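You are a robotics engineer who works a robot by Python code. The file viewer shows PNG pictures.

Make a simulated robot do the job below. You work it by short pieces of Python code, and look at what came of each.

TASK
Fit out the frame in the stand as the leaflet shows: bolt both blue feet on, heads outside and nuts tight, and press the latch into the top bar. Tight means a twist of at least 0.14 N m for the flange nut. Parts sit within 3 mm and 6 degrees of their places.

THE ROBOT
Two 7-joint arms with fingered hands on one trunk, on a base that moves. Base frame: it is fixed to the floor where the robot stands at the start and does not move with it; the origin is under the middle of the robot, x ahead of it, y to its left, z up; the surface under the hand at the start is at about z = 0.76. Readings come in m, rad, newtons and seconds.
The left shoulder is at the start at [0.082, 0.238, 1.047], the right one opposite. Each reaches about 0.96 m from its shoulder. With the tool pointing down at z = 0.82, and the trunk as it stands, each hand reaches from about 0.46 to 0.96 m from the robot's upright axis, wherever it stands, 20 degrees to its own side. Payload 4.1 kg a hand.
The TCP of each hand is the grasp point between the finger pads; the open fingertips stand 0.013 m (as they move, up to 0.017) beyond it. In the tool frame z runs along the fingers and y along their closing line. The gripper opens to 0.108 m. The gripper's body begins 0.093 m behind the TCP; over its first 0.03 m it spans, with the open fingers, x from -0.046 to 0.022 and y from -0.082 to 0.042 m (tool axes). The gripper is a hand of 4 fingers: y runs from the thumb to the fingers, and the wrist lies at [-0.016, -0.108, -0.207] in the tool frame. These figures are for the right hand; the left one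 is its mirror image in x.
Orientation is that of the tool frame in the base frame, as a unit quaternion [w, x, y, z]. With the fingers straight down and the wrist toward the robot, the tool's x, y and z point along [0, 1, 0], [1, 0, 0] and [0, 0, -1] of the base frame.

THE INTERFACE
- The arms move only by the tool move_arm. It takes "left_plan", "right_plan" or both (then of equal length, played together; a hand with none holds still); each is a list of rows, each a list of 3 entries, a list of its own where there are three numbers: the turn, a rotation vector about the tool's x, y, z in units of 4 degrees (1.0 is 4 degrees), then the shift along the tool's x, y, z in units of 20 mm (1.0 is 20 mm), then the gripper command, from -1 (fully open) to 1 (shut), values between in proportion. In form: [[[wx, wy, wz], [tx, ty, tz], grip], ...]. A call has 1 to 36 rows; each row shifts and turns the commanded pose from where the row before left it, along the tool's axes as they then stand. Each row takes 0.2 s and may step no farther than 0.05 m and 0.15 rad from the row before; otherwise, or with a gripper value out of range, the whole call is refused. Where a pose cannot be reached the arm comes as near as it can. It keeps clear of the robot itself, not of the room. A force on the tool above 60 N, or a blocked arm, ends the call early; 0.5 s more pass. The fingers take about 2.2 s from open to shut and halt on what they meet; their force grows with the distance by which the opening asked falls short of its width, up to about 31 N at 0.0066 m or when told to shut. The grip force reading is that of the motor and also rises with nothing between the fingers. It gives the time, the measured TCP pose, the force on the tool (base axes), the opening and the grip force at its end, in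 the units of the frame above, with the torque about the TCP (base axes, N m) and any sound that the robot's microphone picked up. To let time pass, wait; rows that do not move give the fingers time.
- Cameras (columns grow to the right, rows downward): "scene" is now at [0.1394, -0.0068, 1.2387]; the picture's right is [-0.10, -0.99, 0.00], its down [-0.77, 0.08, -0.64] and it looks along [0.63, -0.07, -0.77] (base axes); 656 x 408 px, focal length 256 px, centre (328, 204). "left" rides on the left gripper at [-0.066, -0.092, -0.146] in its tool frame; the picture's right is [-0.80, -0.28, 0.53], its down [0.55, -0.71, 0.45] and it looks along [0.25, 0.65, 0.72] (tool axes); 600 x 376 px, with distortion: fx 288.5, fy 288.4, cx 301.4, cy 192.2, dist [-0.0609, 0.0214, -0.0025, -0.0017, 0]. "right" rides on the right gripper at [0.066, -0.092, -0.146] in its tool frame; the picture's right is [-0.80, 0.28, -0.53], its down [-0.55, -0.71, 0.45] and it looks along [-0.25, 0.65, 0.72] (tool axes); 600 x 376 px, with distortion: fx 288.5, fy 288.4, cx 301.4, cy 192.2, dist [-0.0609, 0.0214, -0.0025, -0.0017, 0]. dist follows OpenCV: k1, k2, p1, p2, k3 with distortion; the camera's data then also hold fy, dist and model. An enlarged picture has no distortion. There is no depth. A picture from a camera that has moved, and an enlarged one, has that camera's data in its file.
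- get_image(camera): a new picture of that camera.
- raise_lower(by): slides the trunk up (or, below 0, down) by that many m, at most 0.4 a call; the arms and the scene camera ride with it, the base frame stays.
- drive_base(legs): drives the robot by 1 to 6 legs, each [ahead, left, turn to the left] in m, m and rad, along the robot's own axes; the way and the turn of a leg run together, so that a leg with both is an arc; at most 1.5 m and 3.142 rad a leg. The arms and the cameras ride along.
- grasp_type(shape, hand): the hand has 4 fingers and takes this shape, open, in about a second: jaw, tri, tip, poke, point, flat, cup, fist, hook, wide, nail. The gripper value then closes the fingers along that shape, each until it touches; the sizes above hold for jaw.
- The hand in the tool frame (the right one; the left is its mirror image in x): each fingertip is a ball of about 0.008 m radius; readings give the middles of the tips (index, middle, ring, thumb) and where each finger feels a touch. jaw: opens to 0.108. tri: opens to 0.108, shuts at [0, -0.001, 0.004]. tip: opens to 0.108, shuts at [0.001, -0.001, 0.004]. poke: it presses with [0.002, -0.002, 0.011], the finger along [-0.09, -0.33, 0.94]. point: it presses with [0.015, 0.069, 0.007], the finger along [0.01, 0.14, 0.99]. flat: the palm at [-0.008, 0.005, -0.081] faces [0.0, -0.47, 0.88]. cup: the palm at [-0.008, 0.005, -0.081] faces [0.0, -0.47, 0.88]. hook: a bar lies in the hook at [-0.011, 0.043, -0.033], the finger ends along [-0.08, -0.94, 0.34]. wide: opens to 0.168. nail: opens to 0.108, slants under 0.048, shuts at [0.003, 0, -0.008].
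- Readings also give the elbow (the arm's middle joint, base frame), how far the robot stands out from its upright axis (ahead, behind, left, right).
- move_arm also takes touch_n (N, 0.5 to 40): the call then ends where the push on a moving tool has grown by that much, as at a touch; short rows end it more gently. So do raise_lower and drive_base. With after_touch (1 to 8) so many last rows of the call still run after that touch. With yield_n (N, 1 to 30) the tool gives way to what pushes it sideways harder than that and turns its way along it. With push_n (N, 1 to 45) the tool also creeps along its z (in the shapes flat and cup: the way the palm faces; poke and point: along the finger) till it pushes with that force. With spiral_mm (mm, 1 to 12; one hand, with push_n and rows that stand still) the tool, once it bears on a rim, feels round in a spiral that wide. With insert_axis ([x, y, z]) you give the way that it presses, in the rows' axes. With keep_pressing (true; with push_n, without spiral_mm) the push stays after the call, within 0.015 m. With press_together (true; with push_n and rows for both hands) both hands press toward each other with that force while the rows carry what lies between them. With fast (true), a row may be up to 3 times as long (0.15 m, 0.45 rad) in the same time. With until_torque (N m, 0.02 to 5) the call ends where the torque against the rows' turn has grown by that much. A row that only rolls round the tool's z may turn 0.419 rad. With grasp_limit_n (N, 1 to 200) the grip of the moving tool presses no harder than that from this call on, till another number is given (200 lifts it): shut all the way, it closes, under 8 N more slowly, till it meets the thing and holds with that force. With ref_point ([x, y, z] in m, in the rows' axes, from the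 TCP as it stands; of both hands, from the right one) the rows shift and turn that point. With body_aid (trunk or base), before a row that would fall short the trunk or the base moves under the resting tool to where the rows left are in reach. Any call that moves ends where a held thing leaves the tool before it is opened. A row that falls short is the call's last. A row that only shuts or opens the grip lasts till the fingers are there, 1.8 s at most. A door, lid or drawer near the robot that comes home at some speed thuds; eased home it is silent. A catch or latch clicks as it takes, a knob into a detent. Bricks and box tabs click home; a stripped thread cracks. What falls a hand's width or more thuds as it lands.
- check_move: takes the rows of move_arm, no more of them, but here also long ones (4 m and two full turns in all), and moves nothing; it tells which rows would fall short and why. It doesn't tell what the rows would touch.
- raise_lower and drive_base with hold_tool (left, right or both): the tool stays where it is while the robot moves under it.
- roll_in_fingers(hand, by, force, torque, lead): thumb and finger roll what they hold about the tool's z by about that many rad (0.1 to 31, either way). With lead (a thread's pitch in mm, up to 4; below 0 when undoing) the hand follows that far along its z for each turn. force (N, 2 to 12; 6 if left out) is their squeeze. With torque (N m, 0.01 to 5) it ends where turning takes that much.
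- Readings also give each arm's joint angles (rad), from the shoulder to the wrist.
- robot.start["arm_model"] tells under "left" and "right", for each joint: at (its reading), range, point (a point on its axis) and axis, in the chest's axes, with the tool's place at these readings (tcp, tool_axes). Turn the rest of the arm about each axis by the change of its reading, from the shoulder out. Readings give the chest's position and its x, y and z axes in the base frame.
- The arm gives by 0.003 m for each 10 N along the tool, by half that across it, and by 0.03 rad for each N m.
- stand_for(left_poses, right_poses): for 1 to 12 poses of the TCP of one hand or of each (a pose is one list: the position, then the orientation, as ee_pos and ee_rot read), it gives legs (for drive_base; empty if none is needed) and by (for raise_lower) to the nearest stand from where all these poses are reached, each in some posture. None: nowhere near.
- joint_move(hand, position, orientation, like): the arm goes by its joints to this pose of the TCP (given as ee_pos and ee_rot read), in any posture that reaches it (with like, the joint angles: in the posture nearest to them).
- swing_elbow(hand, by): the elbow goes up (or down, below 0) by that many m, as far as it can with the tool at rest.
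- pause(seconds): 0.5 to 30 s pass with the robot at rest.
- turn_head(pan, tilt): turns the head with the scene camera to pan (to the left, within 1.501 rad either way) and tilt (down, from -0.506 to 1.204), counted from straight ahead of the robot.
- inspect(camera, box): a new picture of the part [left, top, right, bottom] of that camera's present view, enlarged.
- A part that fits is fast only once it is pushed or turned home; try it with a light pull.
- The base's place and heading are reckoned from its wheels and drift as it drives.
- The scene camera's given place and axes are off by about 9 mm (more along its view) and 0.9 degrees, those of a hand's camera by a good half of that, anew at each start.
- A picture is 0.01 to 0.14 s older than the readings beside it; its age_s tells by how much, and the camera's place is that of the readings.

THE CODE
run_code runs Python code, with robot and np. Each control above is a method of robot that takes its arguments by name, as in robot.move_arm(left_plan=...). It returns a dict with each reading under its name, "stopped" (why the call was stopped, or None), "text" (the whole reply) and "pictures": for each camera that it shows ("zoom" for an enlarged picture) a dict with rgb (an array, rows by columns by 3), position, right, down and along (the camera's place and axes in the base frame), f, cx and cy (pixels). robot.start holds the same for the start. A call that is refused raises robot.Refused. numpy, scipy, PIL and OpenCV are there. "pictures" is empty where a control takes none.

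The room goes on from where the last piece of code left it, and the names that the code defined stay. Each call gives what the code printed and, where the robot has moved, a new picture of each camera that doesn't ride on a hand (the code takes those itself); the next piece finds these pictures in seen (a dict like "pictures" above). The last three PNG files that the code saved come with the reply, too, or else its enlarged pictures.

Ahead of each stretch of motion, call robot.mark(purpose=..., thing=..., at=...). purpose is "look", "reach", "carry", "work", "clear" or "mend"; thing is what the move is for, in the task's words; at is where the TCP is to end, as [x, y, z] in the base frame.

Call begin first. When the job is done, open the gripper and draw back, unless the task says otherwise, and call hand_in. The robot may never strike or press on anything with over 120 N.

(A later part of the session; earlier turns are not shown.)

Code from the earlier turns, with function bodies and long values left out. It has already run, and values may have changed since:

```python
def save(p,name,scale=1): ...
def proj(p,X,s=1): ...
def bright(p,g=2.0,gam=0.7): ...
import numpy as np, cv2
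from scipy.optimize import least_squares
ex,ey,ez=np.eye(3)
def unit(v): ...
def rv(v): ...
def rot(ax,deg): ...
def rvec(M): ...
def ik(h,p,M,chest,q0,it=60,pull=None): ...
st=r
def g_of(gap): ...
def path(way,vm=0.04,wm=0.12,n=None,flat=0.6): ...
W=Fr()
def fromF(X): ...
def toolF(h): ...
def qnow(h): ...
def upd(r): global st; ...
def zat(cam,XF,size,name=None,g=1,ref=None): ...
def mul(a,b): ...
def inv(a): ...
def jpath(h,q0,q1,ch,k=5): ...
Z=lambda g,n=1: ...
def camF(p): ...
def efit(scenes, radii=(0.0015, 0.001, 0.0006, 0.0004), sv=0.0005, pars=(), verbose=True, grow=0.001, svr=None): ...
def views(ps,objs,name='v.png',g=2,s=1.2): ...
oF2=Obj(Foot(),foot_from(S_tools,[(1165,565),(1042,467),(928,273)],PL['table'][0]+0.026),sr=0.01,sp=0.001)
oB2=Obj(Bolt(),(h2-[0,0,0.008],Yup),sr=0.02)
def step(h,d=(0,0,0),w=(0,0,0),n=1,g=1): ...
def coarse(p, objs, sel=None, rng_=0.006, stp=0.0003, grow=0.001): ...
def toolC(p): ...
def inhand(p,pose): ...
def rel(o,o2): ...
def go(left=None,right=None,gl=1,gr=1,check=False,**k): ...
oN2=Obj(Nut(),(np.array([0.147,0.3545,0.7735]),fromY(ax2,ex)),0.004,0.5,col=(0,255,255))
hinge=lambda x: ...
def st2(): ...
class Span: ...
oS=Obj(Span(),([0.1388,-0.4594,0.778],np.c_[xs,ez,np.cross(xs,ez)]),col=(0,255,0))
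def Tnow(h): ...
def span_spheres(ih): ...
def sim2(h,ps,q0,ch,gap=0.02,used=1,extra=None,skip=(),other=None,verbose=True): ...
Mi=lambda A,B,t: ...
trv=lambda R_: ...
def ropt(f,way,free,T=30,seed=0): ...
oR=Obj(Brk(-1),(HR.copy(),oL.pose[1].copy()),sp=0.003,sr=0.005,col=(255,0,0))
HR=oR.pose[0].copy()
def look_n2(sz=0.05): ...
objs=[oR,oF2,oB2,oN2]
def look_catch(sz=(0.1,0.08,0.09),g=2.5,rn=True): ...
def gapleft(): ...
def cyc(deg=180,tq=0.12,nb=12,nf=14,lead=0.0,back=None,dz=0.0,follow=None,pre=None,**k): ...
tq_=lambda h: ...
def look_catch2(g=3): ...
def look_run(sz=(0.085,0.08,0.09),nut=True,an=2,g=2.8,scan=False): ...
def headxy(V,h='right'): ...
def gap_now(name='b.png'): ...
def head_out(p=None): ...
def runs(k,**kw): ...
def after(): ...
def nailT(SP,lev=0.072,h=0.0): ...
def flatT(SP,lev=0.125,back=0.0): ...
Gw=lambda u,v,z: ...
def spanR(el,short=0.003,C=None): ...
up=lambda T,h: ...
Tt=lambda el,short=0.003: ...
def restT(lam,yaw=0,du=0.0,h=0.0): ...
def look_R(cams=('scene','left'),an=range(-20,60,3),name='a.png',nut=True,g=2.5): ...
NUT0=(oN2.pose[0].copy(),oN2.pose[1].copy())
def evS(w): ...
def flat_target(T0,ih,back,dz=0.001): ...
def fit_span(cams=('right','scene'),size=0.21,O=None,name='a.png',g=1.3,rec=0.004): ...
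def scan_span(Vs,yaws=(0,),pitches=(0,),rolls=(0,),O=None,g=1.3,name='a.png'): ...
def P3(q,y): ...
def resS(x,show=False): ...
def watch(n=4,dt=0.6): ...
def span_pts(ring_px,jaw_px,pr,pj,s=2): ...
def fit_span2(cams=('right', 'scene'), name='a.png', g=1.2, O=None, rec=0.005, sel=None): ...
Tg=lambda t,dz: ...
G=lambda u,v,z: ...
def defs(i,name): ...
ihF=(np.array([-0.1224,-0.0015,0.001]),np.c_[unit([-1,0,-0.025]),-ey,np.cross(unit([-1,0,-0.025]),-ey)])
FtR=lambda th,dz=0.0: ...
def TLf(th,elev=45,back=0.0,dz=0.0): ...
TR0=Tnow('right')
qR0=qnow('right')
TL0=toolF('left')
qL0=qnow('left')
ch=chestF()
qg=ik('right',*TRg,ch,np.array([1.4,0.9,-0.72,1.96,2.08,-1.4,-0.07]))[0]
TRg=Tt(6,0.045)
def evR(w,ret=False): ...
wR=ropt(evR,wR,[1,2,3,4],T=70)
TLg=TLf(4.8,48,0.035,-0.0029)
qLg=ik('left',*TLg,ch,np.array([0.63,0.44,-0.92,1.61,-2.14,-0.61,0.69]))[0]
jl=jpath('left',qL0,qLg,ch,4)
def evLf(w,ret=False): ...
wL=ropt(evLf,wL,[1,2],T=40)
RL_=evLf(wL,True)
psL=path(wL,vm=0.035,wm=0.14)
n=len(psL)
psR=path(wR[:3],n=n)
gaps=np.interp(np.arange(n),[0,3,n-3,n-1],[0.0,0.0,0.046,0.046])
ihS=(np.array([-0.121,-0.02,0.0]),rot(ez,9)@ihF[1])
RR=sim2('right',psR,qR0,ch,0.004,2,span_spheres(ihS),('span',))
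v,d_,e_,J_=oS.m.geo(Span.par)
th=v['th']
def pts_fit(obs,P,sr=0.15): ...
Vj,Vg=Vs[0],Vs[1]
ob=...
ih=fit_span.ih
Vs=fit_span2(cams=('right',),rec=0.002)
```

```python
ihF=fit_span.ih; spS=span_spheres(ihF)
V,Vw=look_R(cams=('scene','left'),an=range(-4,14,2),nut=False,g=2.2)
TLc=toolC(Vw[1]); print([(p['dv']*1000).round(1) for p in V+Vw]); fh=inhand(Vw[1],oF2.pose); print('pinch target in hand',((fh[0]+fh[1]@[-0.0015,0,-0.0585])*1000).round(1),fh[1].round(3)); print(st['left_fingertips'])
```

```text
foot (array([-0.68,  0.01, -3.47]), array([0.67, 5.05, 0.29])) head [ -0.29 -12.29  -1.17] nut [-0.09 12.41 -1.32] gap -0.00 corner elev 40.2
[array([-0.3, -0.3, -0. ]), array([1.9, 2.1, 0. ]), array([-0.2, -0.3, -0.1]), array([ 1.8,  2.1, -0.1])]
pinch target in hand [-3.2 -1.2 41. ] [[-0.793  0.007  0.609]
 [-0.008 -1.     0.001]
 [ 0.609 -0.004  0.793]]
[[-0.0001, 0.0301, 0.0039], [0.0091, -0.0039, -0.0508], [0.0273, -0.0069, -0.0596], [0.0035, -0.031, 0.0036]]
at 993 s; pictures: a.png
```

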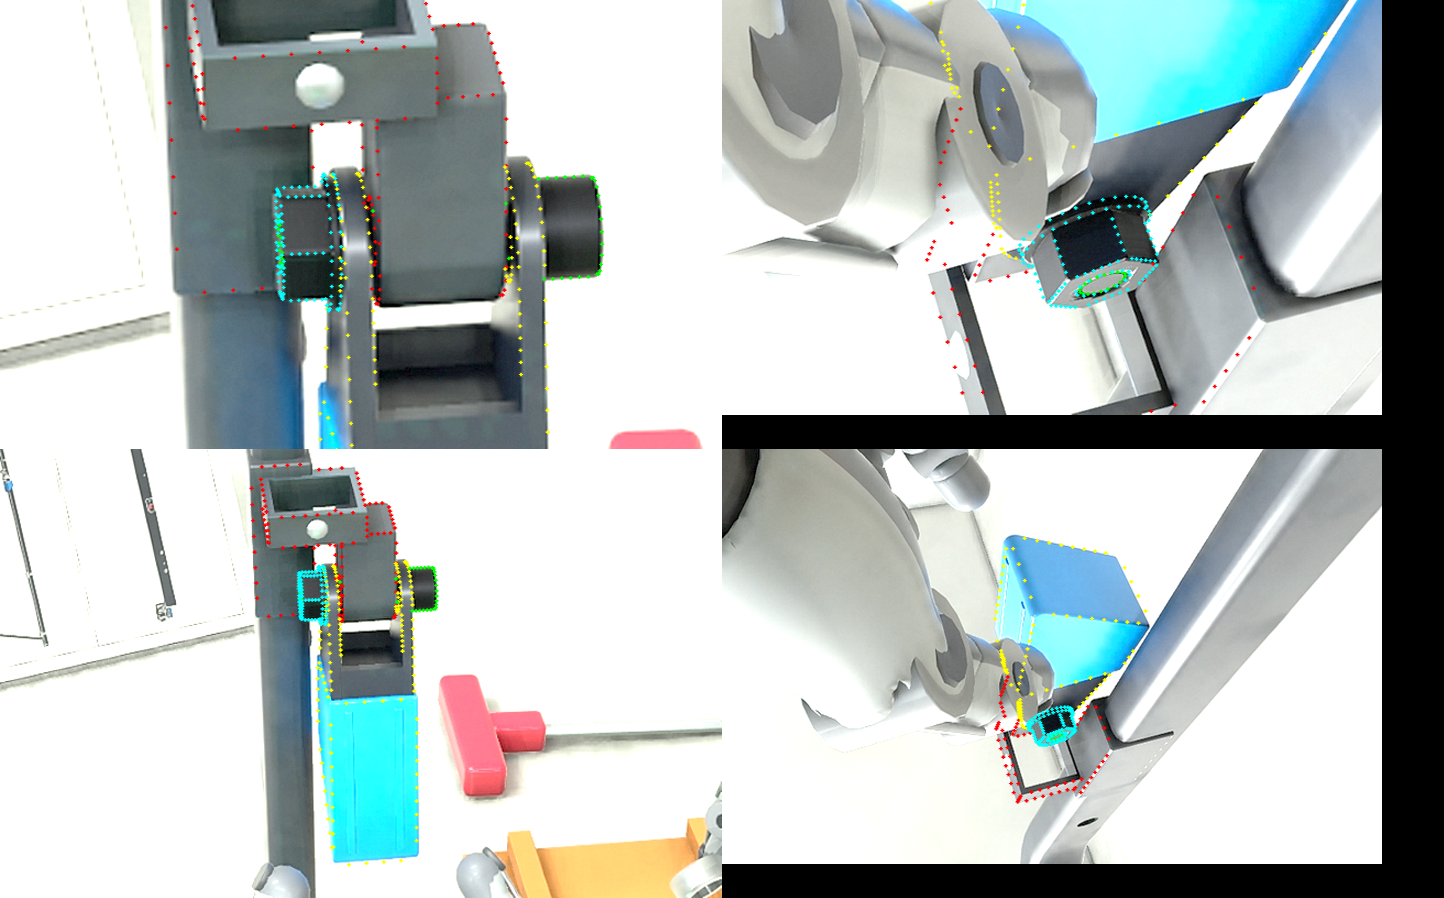

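```python
TR1=Tnow('right'); qR1=qnow('right'); TRg=Tt(6,0.04); qg=ik('right',*TRg,ch,qg)[0]
TL1=toolF('left'); TL2=(TL1[0]+TL1[1]@np.array([-0.0039,-0.0004,0.0373]),TL1[1])
SL=sim2('left',path([TL1,TL2],n=6),qnow('left'),ch,0.043,1,None,('footR',))
def evR2(w,ret=False):
    ps=path(w,vm=0.035,wm=0.13); n=len(ps)
    R_=sim2('right',ps,qR1,ch,0.004,2,spS,('span',),other=[SL[-1]['S']],verbose=ret); A=lambda k:np.array([r[k][0] for r in R_]); co=A('co')
    if ret: return R_
    return 3*sum(np.linalg.norm(b[0]-a[0]) for a,b in zip(w,w[1:]))+0.08*n+0.4*trv(R_)+10*hinge(0.35-min(r['m'] for r in R_))+300*max(r['e'] for r in R_)+60*hinge(0.06-A('ca').min())+100*hinge(0.035-A('ch')[1:].min())+100*hinge(0.012-co.min())+100*hinge(0.03-co[2:-3].min())+100*hinge(0.04-min(r['mu'] for r in R_))+3*hinge(max(np.abs(a['q']-b['q']).max() for a,b in zip(R_,R_[1:]))-0.3)
w2=[TR1,(TR1[0]+[-0.03,-0.0,0.07],Mi(TR1[1],TRg[1],0.15)),(np.array([-0.11,-0.34,0.98]),Mi(TR1[1],TRg[1],0.6)),(TRg[0]+[-0.02,-0.025,0],Mi(TR1[1],TRg[1],0.92)),TRg]
w2=ropt(evR2,w2,[1,2,3],T=60); R_=evR2(w2,True); print([round(float(r['co'][0]),3) for r in R_]); print([round(float(r['mu']),3) for r in R_])
```

```text
left n 6 err 0.0001 margin 0.88 arm (0.053, 'clR', 5) hand (0.007, 'legR', 5) obj (9.0, '', 0) body 0.266 mutual 9.000 maxdq 0.01 q end [ 0.76  0.48 -1.09  1.59 -1.91 -0.74  0.56]
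iters 443 cost 4.08 -> 2.57 [[0.058, -0.408, 0.838], [0.02, -0.391, 0.881], [-0.081, -0.341, 0.968], [-0.169, -0.271, 1.019], [-0.162, -0.238, 1.007]]
right n 13 err 0.0002 margin 0.36 arm (0.11, 'legR', 12) hand (0.055, 'footR', 6) obj (0.013, 'footR', 12) body 0.248 mutual 0.040 maxdq 0.11 q end [ 1.29  0.9  -0.61  2.14  2.04 -1.39 -0.13]
[0.025, 0.039, 0.053, 0.076, 0.074, 0.08, 0.078, 0.069, 0.054, 0.033, 0.021, 0.016, 0.013]
[0.093, 0.075, 0.053, 0.041, 0.046, 0.047, 0.049, 0.057, 0.048, 0.04, 0.041, 0.041, 0.041]
at 993 s; pictures: 1940_zoom.png
```

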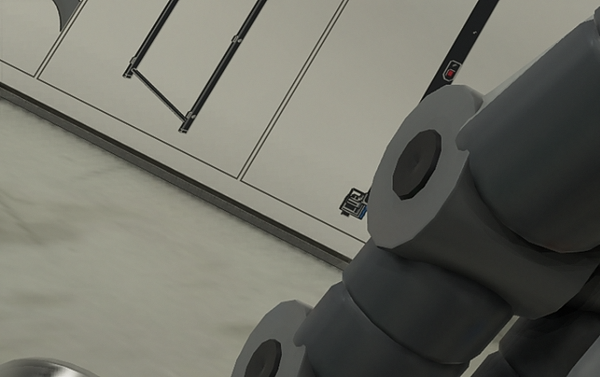

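```python
n=20; psR=path(w2,n=n); psL=path([TL1,TL2],n=8)+[TL2]*(n-8); gl=[g_of(0.046)]*9+[g_of(x) for x in np.linspace(0.042,0.012,6)]+[1]*5
r=go(left=(TL1,psL),right=(TR1,psR),gl=gl,gr=1,check=True); st2(); print(st['right_fingertips'],st['left_fingertips'],qnow('right').round(2))
Vs=fit_span2(cams=('right',),rec=0.009,name='b.png',g=1.5)
V,Vw=look_R(cams=('scene','left'),an=range(-4,14,2),nut=False,g=2.2)
```

```text
every row is in reach
left gap 0.021 grip 19.8 F [-0.3  0.6  2.6] T [-0.077 -0.023 -0.05 ] touch [[-0.0013, 0.014, 0.0041], None, None, [-0.0002, -0.0127, 0.003]]
right gap 0.0 grip 11.4 F [-0.6  0.1 -0.5] T [0.03 0.04 0.  ] touch [[0.0097, 0.0015, 0.0038], [-0.0089, -0.0012, 0.0042], None, [-0.0003, -0.0042, 0.0042]]
997.4 None []
[[0.0095, 0.0062, 0.0045], [-0.0083, 0.005, 0.0041], [-0.0268, -0.0048, -0.0703], [0.0012, -0.0104, 0.0027]] [[-0.0006, 0.0186, 0.0038], [0.0087, -0.0034, -0.0626], [0.026, -0.0044, -0.0704], [0.0006, -0.0189, 0.0029]] [ 1.29  0.9  -0.6   2.15  2.04 -1.4  -0.11]
sc 0.76 0.64 pinch point in hand [ 0.  -4.3  2.6] jaw [-121.2  -19.3    7.5] axis [-0.992 -0.123  0.04 ] normal [ 0.122 -0.992 -0.032] jaw at [-0.0393 -0.2397  0.9894]
foot (array([-1.03,  0.82, -4.51]), array([0.89, 3.88, 0.6 ])) head [  1.62 -13.97   2.87] nut [ 0.54 11.73  1.7 ] gap 1.00 corner elev 38.3
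at 997 s; pictures: scene, b.png, a.png
```

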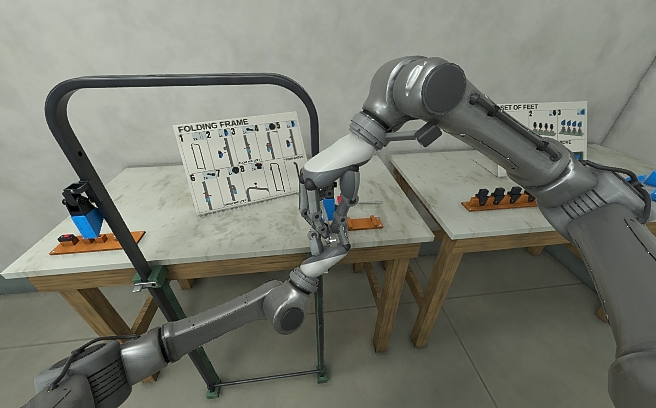

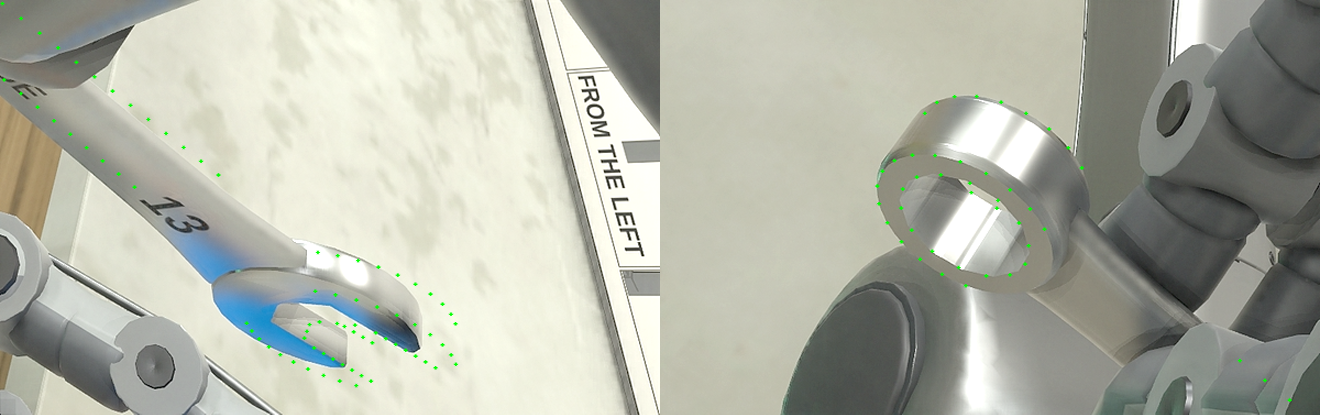

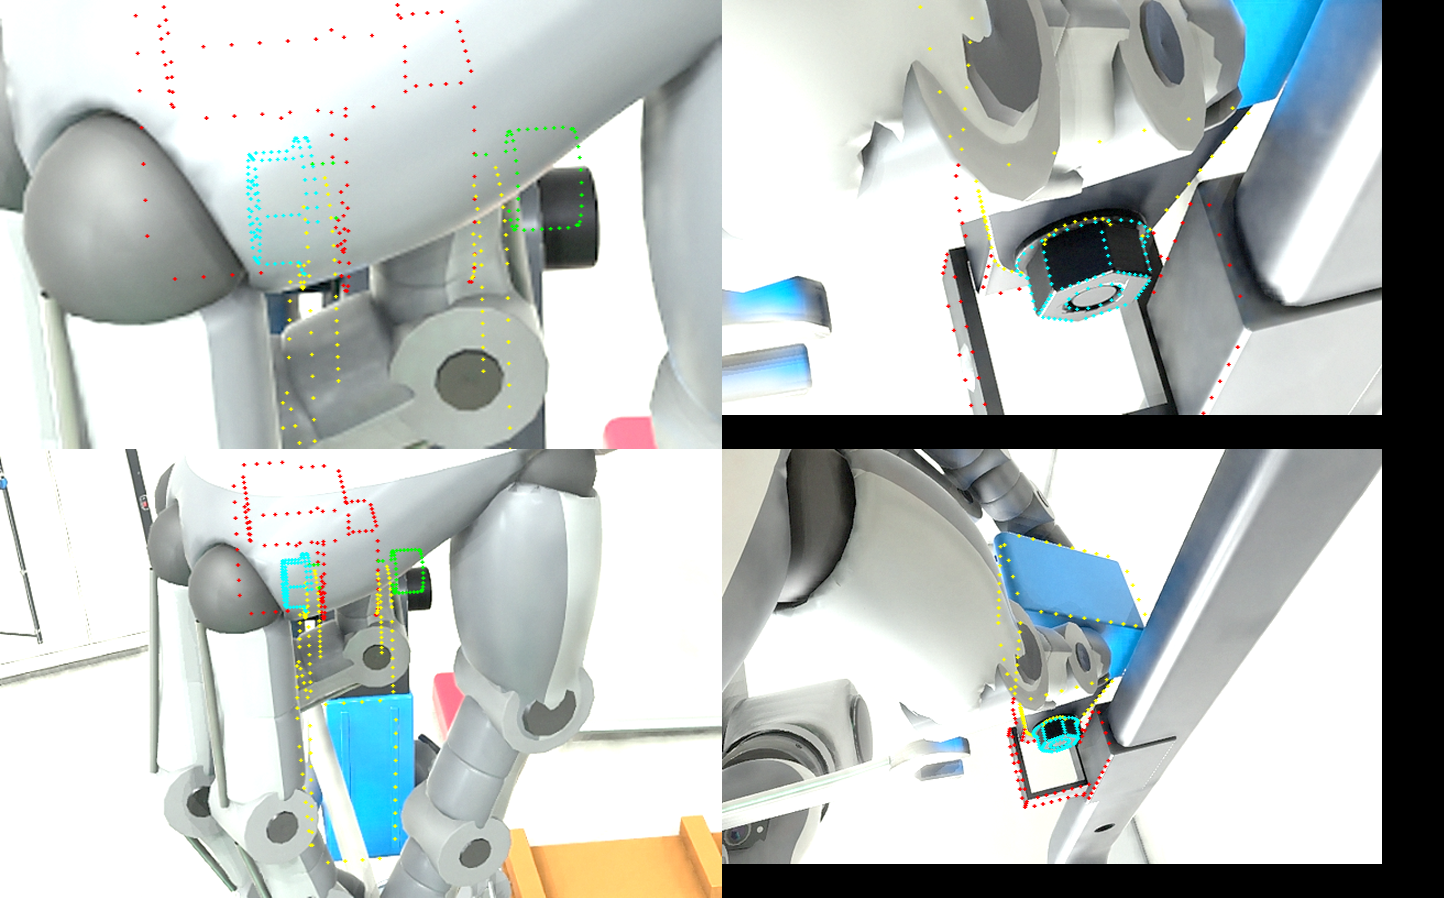

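```python
print(oR.pose,HR,oR.sp,oR.sr,oR.fit)
def reset_R(th=4.8,dzf=-0.0031,dzb=-0.0013,ce=40.0):
    oR.pose=(HR.copy(),OR_M.copy()); oF2.pose=(HR+[-0.0004,0,dzf],rot(ey,th)); oB2.pose=(HR+[-0.0001,-0.0123,dzb],B_M.copy())
    x=np.array([np.cos(np.radians(ce)),0,np.sin(np.radians(ce))]); y=np.sign(NUT0[1][1,1])*ey; oN2.pose=(HR+[-0.0001,0.0124,dzb],np.c_[x,y,np.cross(x,y)])
OR_M=np.eye(3) if abs(oR.pose[1][0,0]-1)<0.01 and abs(oR.pose[1][1,1]-1)<0.01 else oR.pose[1]; y=np.sign(oB2.pose[1][1,1])*ey; B_M=rv(np.cross(oB2.pose[1][:,1],y))@oB2.pose[1]; print(NUT0,B_M)
reset_R()
pl=zat('left',HR+[-0.02,0.016,0],0.10); pr=zat('right',HR+[-0.025,0.008,0],0.14); plw=zat('left',HR+[-0.07,0.016,0],0.26)
save(bright(pl,1.4),'a.png',2); save(bright(pr,1.4),'b.png',2); save(bright(plw,1.2),'c.png',2)
```

```text
(array([ 0.0012, -0.2559,  0.9956]), array([[ 1.    ,  0.    , -0.0062],
       [ 0.    ,  1.    ,  0.0089],
       [ 0.0062, -0.0089,  0.9999]])) [ 0.     -0.2572  0.9959] 0.001 0.002 True
(array([ 0.0003, -0.246 ,  0.9941]), array([[ 0.9383,  0.0154,  0.3455],
       [-0.0086,  0.9997, -0.0213],
       [-0.3457,  0.017 ,  0.9382]])) [[ 1.     -0.     -0.0009]
 [-0.     -1.      0.    ]
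 [-0.0009 -0.     -1.    ]]
at 997 s; pictures: a.png, b.png, c.png
```

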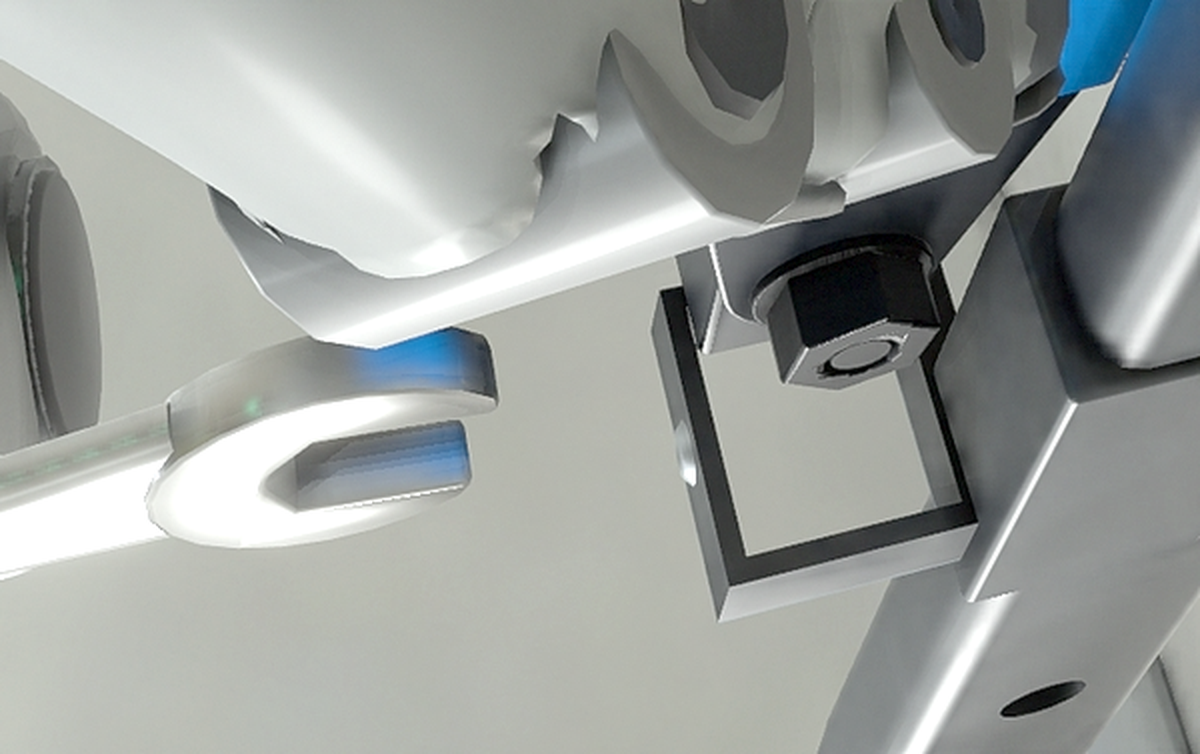

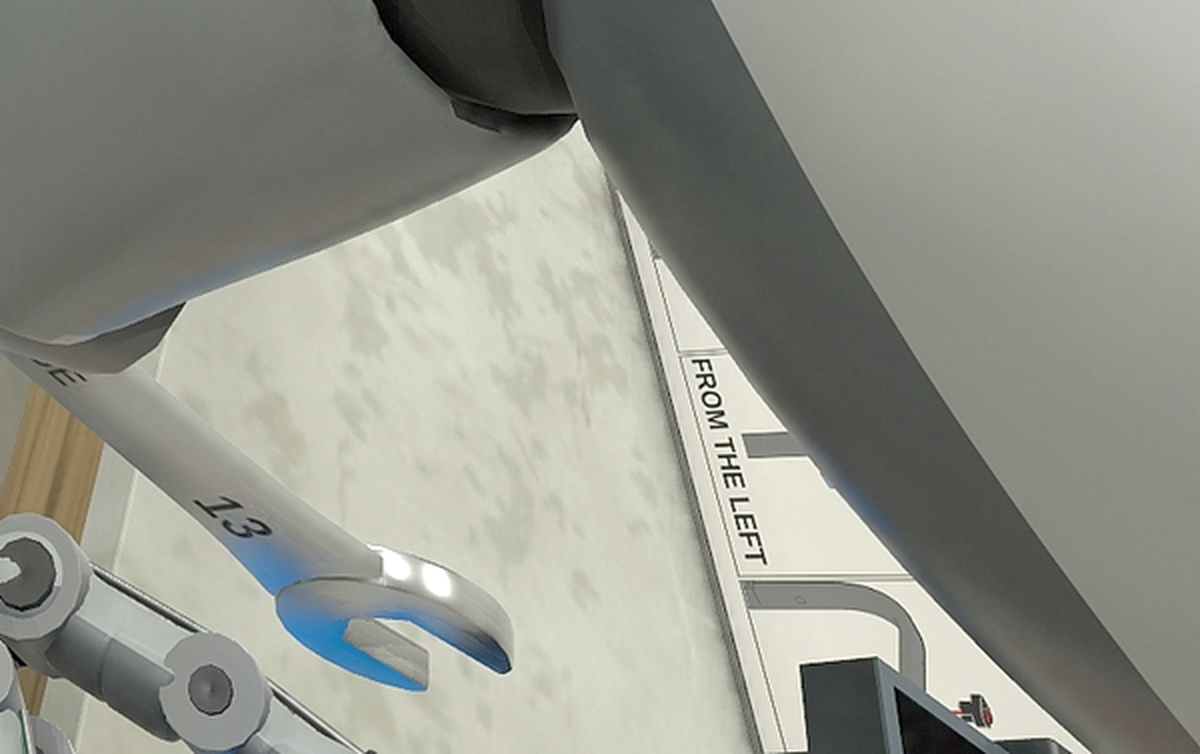

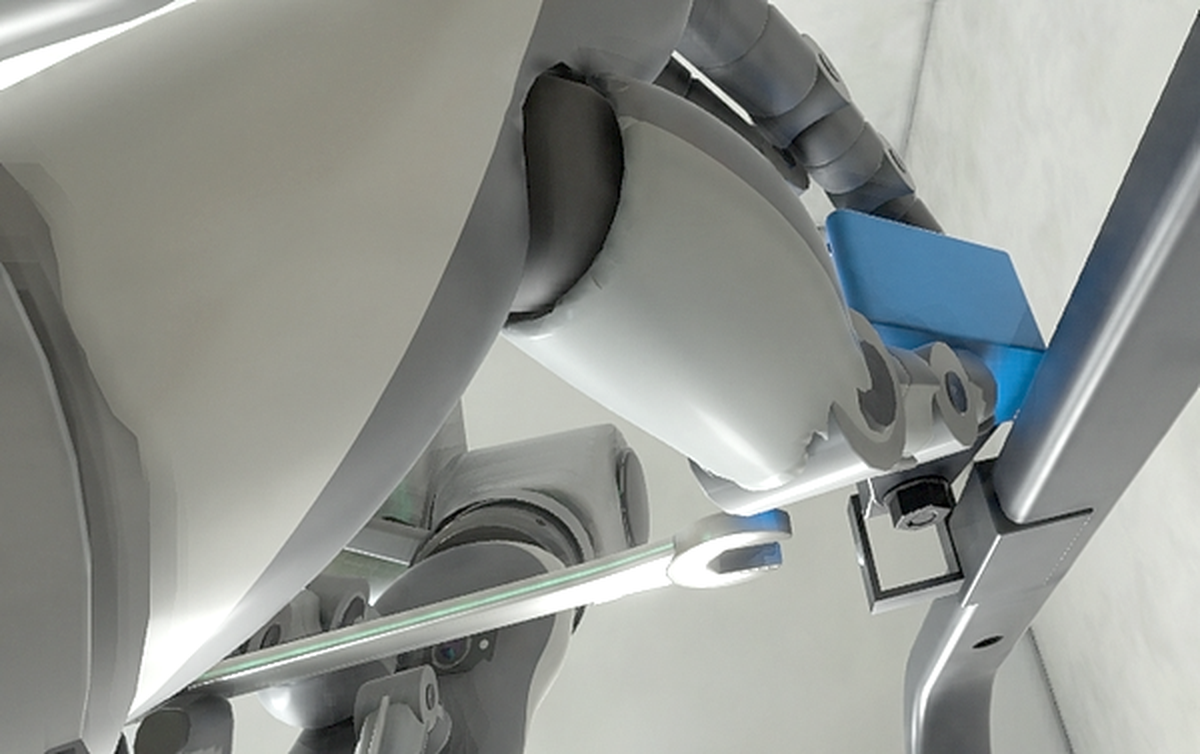

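```python
robot.mark(purpose='work',thing='right foot',at=fromF(toolF('left')[0]+[0,0,0.008]).tolist())
z0=toolF('left')[0].copy()
r=upd(robot.move_arm(left_plan=step('left',(0,0,0.009),n=5,g=1)+Z(1,2))); st2(); print(toolF('left')[0]-z0,np.array(st['left_mean force'])@W.R,st['left_fingertips'],st['left_touch'])
pl2=zat('left',HR+[-0.02,0.016,0],0.10); ps_=zat('scene',HR+[0,0,-0.02],0.14); save(bright(pl2,1.4),'a.png',2); save(bright(ps_,1.6),'b.png',2)
```

```text
left gap 0.0218 grip 20.5 F [-0.5 -0.4 -7.2] T [ 0.004  0.022 -0.01 ] touch [[-0.0012, 0.0141, 0.004], None, None, [0.0001, -0.013, 0.0031]]
right gap 0.0 grip 12.1 F [-0.4 -0.2 -1.1] T [-0.018  0.026 -0.01 ] touch [[0.0098, 0.002, 0.0041], [-0.0086, -0.0011, 0.0038], None, [0.0001, -0.0046, 0.0041]]
999.3 None []
[-0.0011  0.0007  0.0049] [-0.3253 -0.099  -9.2   ] [[-0.0017, 0.0186, 0.0044], [0.0097, -0.0018, -0.065], [0.0272, -0.0038, -0.0709], [0.0011, -0.0182, 0.0027]] [[-0.0012, 0.0141, 0.004], None, None, [0.0001, -0.013, 0.0031]]
at 999 s; pictures: scene, a.png, b.png
```

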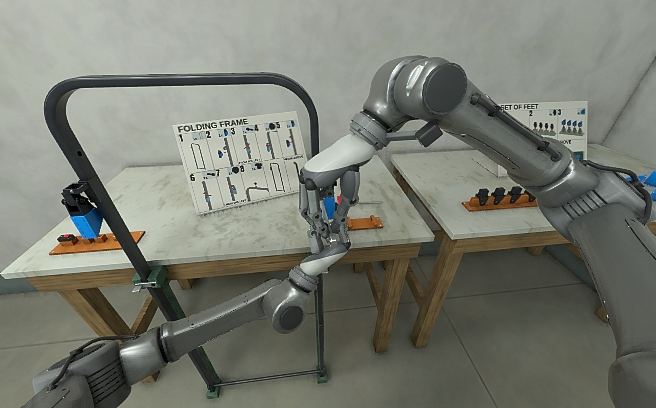

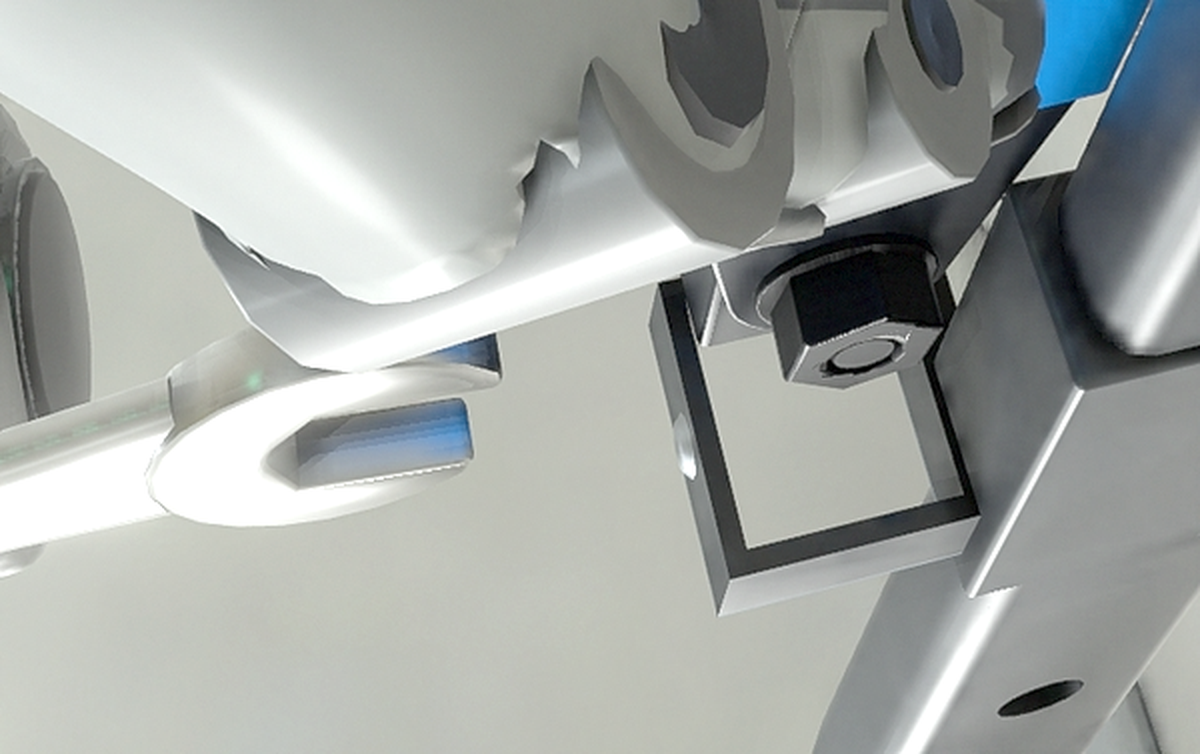

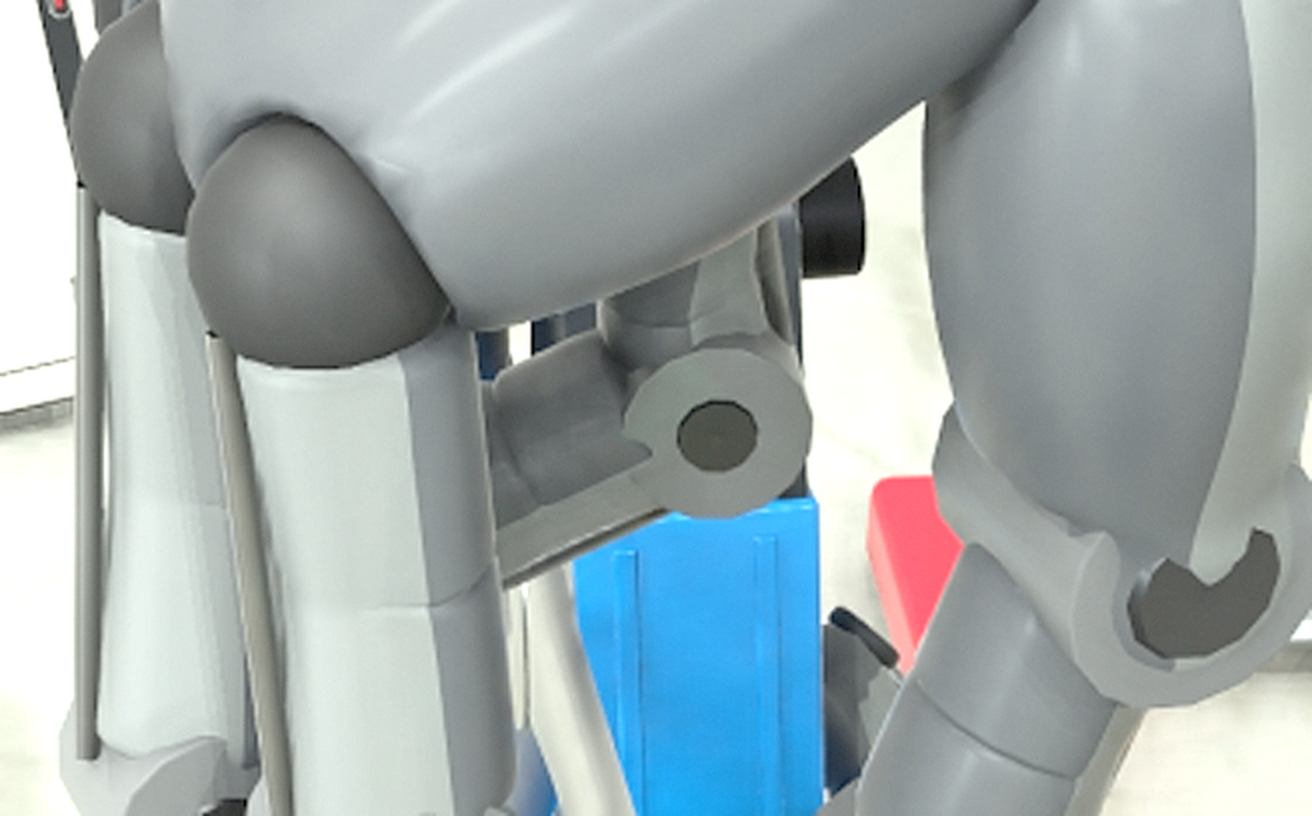

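```python
reset_R(dzf=0.0,dzb=0.0013); O=objs+[oS]
pr=zat('right',HR+[-0.025,0.008,0],0.14); TR=toolC(pr); oS.pose=mul(TR,(np.array([-0.1213,-0.0135,0.008]),rot(ez,-3.5)@ihF[1]))
pg=zat('right',oS.pose[0]-oS.pose[1][:,0]*0.15,0.07)
for p in (pl2,): p['sv']=0.002; p['dv0'],sc=coarse(p,objs,[oR],rng_=0.005); p['dv']=p['dv0']; print(p['dv0']*1000,sc)
pr['dv']=pr['dv0']=np.zeros(3); pg['dv']=pg['dv0']=np.zeros(3)
ob=[(pl2,P3(J_[2],-th),(263,467),2),(pl2,P3(J_[1],-th),(297,434),2),(pl2,P3(J_[3],-th),(299,488),2),(pl2,P3(J_[0],-th),(499,383),2),(pl2,P3(J_[4],-th),(470,461),2),
    (pr,P3(J_[2],th),(350,622),2),(pr,P3(J_[1],th),(343,640),2),(pr,P3(J_[4],th),(510,671),2),(pr,P3(J_[0],th),(428,686),2),(pg,P3((-v['L'],0),v['tr']),(proj(camF(pg),mul(TR,ihF)[0]+mul(TR,ihF)[1]@P3((-v['L'],0),v['tr']))[0]),1)]
oS.pose=pts_fit(ob,oS.pose); print(oS.pose, inhand(pr,oS.pose))
views([pl2,pr,pg,ps_],O,'a.png',g=1.4,s=1.15)
```

```text
[ 2.055   0.881  -0.0286] 0.7702234982562901
res mm [-0.5 -0.5  0.9 -1.   0.3 -0.1 -0.8  1.2  0.4  0.3  0.8 -0.4  0.  -0.1 -0.6  0.5 -0.2  0.  -0.2 -0.2]
(array([-0.0442, -0.2391,  0.988 ]), array([[ 0.9733,  0.0781, -0.2157],
       [ 0.0764, -0.9969, -0.0163],
       [-0.2163, -0.0006, -0.9763]])) (array([-0.1176, -0.0179,  0.0093]), array([[-0.9896,  0.0672,  0.1271],
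       [-0.0716, -0.997 , -0.0299],
       [ 0.1247, -0.0387,  0.9914]]))
at 999 s; pictures: a.png
```

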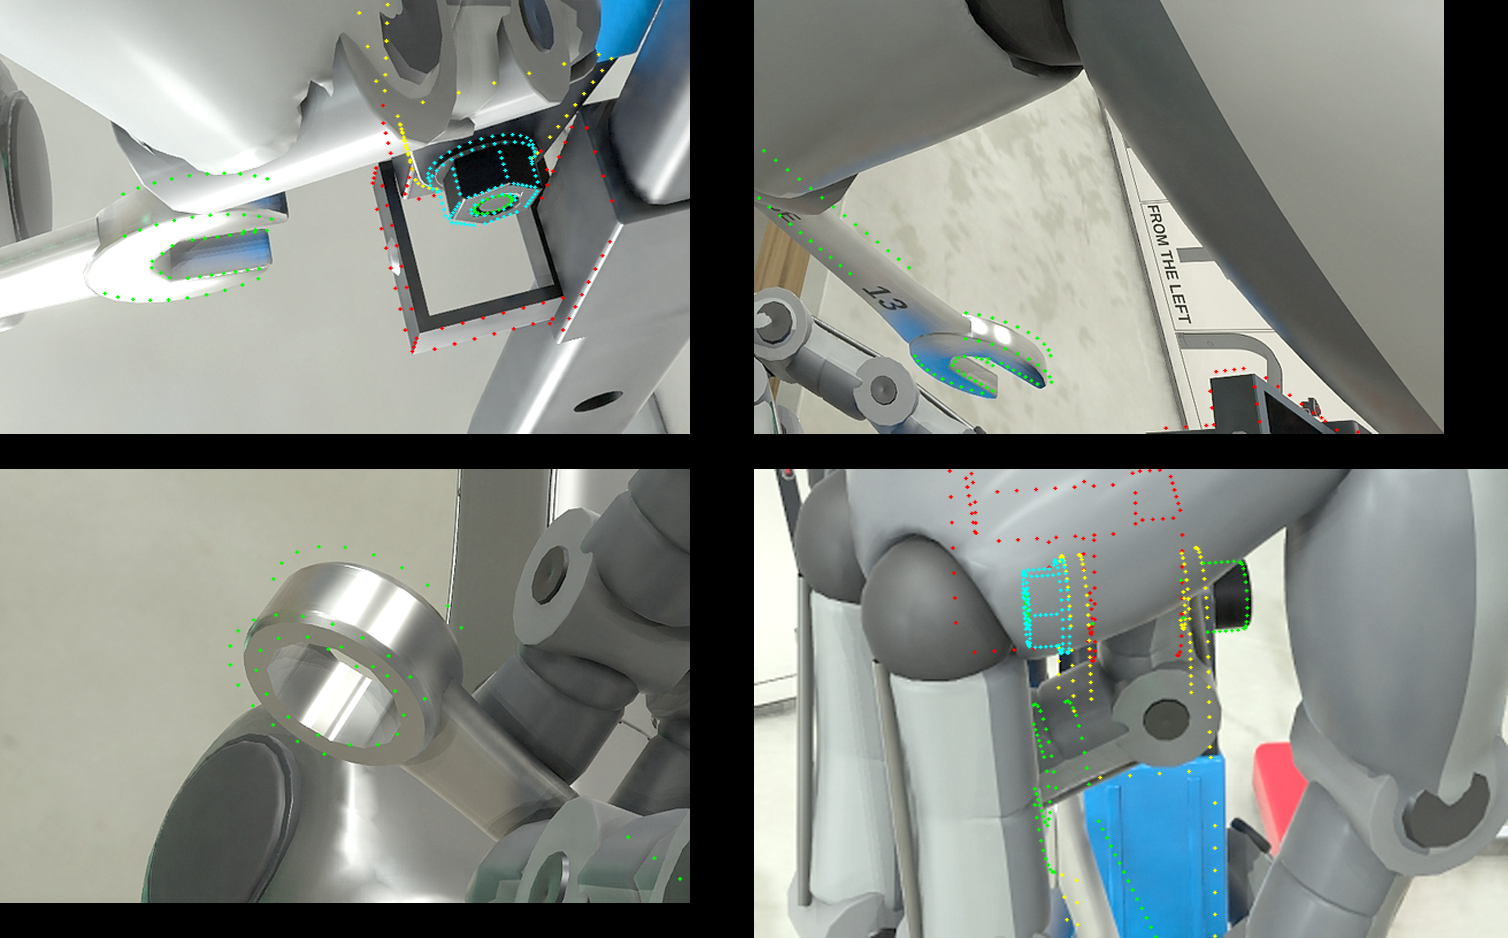

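```python
s4=open('lib4.py').read(); i0=s4.index('def efit'); i1=s4.index('def view(')
e2=s4[i0:i1].replace('def efit','def efit2').replace('efit.cov=cov; efit.O=O','efit2.cov=cov')
e2=e2.replace("out+=[x[no:no+nv]/SV,","out+=[(x[no+3*a_:no+3*a_+3]-x[no+3*b_:no+3*b_+3])/0.0001 for a_ in range(len(V)) for b_ in range(a_) if V[a_][0]['cam']==V[b_][0]['cam']]\n            out+=[x[no:no+nv]/SV,"); assert 'for b_ in range(a_)' in e2; exec(e2)
def jaw_R(name='a.png',rec=0.003,radii=(0.0012,0.0008,0.0005,0.0004),fitnut=True):
    O=objs+[oS]; TR=Tnow('right'); oS.pose=mul(TR,fit_span.ih); oS.pose=(oS.pose[0]-jaw_R.dR,oS.pose[1]); c=(oS.pose[0]+oN2.pose[0])/2
    pl=zat('left',c+[-0.004,0,0],0.10); pr=zat('right',c+[-0.005,-0.005,0.008],0.13); pg=zat('right',oS.pose[0]-oS.pose[1][:,0]*0.15,0.07); plw=zat('left',HR+[-0.07,0.016,0],0.2)
    pl['dv0']=jaw_R.dL; pl['dv0'],s1=coarse(pl,O,[oR],rng_=0.002); plw['dv0']=pl['dv0']; pr['dv0']=pg['dv0']=jaw_R.dR
    for p in (pl,plw,pr,pg): p['sv']=0.004
    oS.sp=0.004; oS.sr=0.04; oR.fit=True; oR.sp=0.00005; oR.sr=0.0005; oN2.sp=0.0007; oN2.sr=0.06 if fitnut else 0.002; oF2.sp=0.001; oB2.sp=0.0005
    V=[pl,pr,pg,plw]; efit2([(V,O)],grow=-0.004,radii=radii,verbose=False); views(V,O,name,g=1.4,s=1.15)
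    jaw_R.dL=pl['dv']; jaw_R.dR=pr['dv']; fit_span.ih=inhand(pr,oS.pose); return jaw_rep(V)
def jaw_rep(V):
    x,y,z=oS.pose[1].T; dj=x*np.cos(np.radians(15))-z*np.sin(np.radians(15)); N=oN2.pose[0]+ey*0.0047; e=np.cross(dj,ey); r=N-oS.pose[0]; ih=fit_span.ih
    print('foot',rel(oF2,oR),'nut',((oN2.pose[0]-oR.pose[0])*1000).round(2),'want jaw elev %.1f'%(np.degrees(np.arctan2(oN2.pose[1][2,0],oN2.pose[1][0,0]))%60-30),'jaw elev %.1f'%np.degrees(np.arctan2(dj[2],dj[0])))
    print('normal',y.round(3),'nut - jaw: along %.1f up %.1f u %.1f'%(r@dj*1000,r@e*1000,r[1]*1000),'in hand',(ih[0]*1000).round(1),ih[1][:,0].round(3),'pinch',((ih[0]-ih[1][:,0]*(ih[0][0]/ih[1][0,0]))*1000).round(1),'dv',[(p['dv']*1000).round(1).tolist() for p in V[:2]]); return V
# in-hand pose first, right camera only
ob=[(pr,P3(J_[2],th),(350,622),2),(pr,P3(J_[1],th),(343,640),2),(pr,P3(J_[4],th),(510,671),2),(pr,P3(J_[0],th),(428,686),2),(pg,P3((-v['L'],0),v['tr']),(335,708-469),1.15)]
oS.pose=pts_fit(ob,mul(TR,(np.array([-0.1213,-0.0135,0.008]),rot(ez,-3.5)@ihF[1])),sr=0.06); oS.sp=0.003; oS.sr=0.03
for p in (pr,pg): p['sv']=0.00005
efit([([pr,pg],[oS])],grow=-0.006,radii=(0.001,0.0006,0.0004),verbose=False); fit_span.ih=inhand(pr,oS.pose); print(fit_span.ih,oS.pose)
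pr['sv']=0.003; d,sc=coarse(pr,objs,[oR],rng_=0.004); print('right offset',d*1000,sc); vd=unit(oS.pose[0]-camF(pr)['position']); S_=oS.pose
res_=[]
for t in np.arange(-0.012,0.0121,0.001):
    oS.pose=(S_[0]-d-vd*t,S_[1]); pl2['dv0']=pl2['dv']; dd,sc=coarse(pl2,O,[oS],rng_=0.0015); res_.append((round(float(sc),2),round(t,4),((dd-pl2['dv'])*1000).round(1).tolist()))
print(sorted(res_)[-5:]); t=sorted(res_)[-1][1]; jaw_R.dR=d+vd*t; jaw_R.dL=pl2['dv']; oF2.pose=(oF2.pose[0]+[0,0,0.002],oF2.pose[1])
V=jaw_R()
```

```text
res mm [ 0.8 -0.4  0.2  0.1 -0.8  0.2  0.   0.2 -0.1 -0. ]
(array([-0.1206, -0.0168,  0.0132]), array([[-0.9913,  0.0976,  0.0885],
       [-0.1015, -0.994 , -0.0409],
       [ 0.084 , -0.0495,  0.9952]])) (array([-0.0418, -0.2375,  0.9838]), array([[ 0.9831,  0.0488, -0.1764],
       [ 0.0457, -0.9987, -0.0214],
       [-0.1773,  0.013 , -0.9841]]))
right offset [ 0.8749 -0.294  -0.1954] 0.16236326091747705
[(0.64, np.float64(0.003), [-0.0, -0.0, -0.0]), (0.64, np.float64(0.004), [0.6, 0.2, -0.1]), (0.65, np.float64(0.0), [-1.4, -0.6, 0.0]), (0.65, np.float64(0.001), [-0.8, -0.5, -0.1]), (0.65, np.float64(0.005), [1.1, 0.3, -0.2])]
foot (array([0.65, 0.05, 1.73]), array([-0.62,  5.56,  2.2 ])) nut [ 0.57 12.47  1.1 ] want jaw elev 6.1 jaw elev 5.3
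normal [ 0.039 -0.999  0.002] nut - jaw: along 46.4 up 6.8 u -1.7 in hand [-121.2  -16.7   13.6] [-0.991 -0.109  0.074] pinch [ 0.  -3.3  4.5] dv [[2.6, 0.3, 1.5], [3.8, 1.1, -2.5]]
at 999 s; pictures: a.png
```

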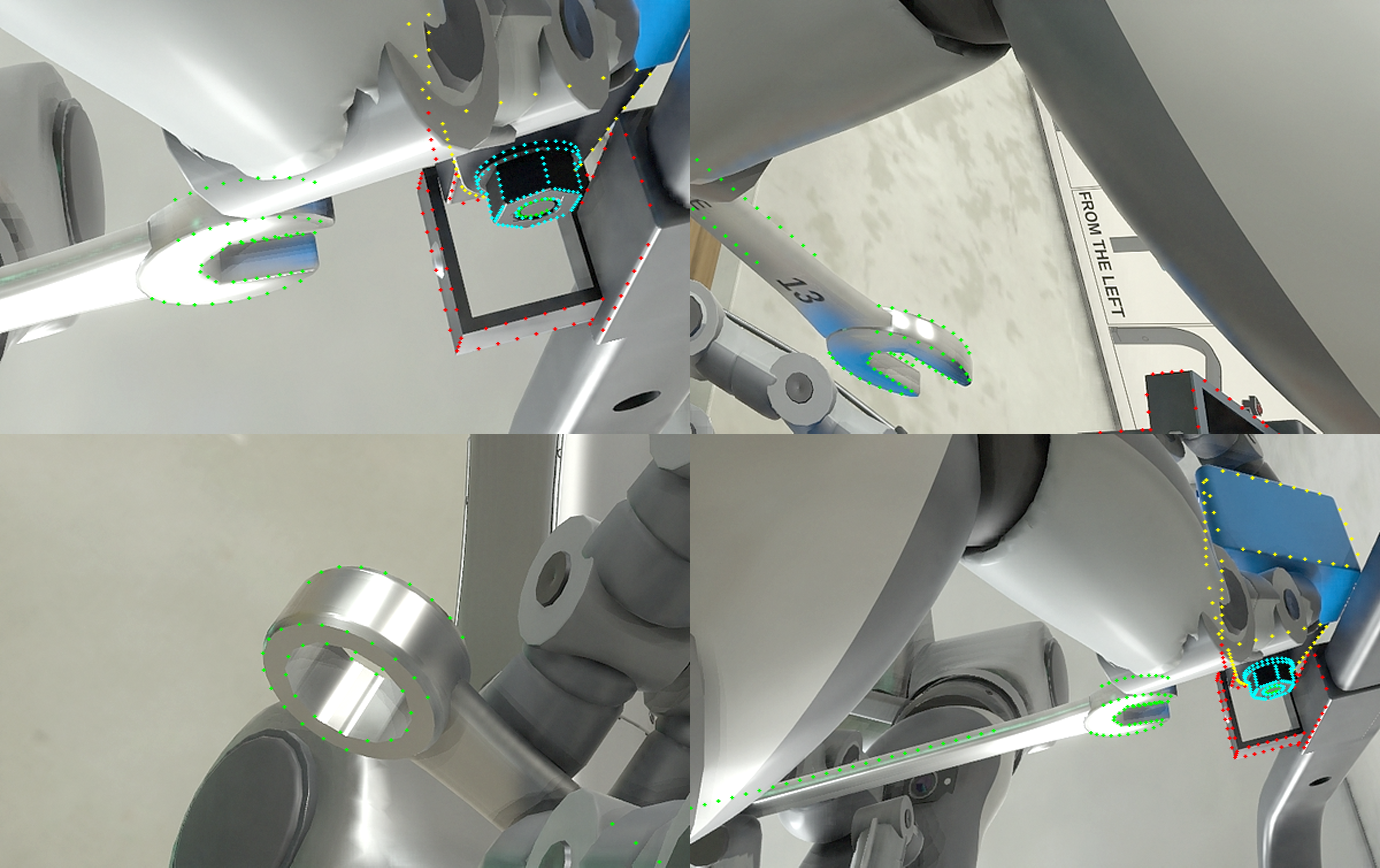

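```python
def jaw_go(short,ax=0.0050,n=4,del_=0.0,up_=0.0,**k):
    ce=np.degrees(np.arctan2(oN2.pose[1][2,0],oN2.pose[1][0,0]))%60-30+del_
    P=spanR(15-ce,short,oN2.pose[0]+ey*ax+[0,0,up_]); print('move',((P[0]-oS.pose[0])*1000).round(1),np.degrees(rvec(P[1]@oS.pose[1].T)).round(1))
    T0=mul(oS.pose,inv(fit_span.ih)); T1=mul(P,inv(fit_span.ih)); r=go(right=(T0,path([T0,T1],n=n)),gr=1,**k); st2(); return r
robot.mark(purpose='work',thing='right nut',at=fromF(mul(spanR(9,0.003,oN2.pose[0]+ey*0.005),inv(fit_span.ih))[0]).tolist())
r=jaw_go(0.020,n=5); print(st['right_fingertips']); V=jaw_R()
```

```text
move [25.8 -1.4  8.9] [ 0.2 -0.8 -2.2]
left gap 0.0217 grip 20.1 F [-0.2  0.  -5. ] T [-0.003  0.01   0.   ] touch [[-0.0005, 0.0138, 0.0034], None, None, [0.0005, -0.013, 0.0034]]
right gap 0.0 grip 12.0 F [-0.5  0.5 -0.8] T [0.01  0.035 0.01 ] touch [[0.0102, 0.0021, 0.0041], [-0.0091, -0.0004, 0.0035], None, [-0.0004, -0.004, 0.0041]]
1000.8 None []
[[0.0095, 0.0062, 0.0045], [-0.0102, 0.005, 0.0043], [-0.0268, -0.0048, -0.0703], [0.0012, -0.0104, 0.0027]]
foot (array([-0.75,  1.09,  0.93]), array([-1.38,  4.65,  2.97])) nut [ 0.49 12.4   0.86] want jaw elev 5.2 jaw elev 6.2
normal [ 0.008 -1.     0.003] nut - jaw: along 20.5 up 1.8 u -0.8 in hand [-121.2  -16.6   13.9] [-0.991 -0.109  0.077] pinch [ 0.  -3.3  4.5] dv [[2.5, 0.2, 3.8], [4.1, 0.1, -2.8]]
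at 1001 s; pictures: scene, a.png
```

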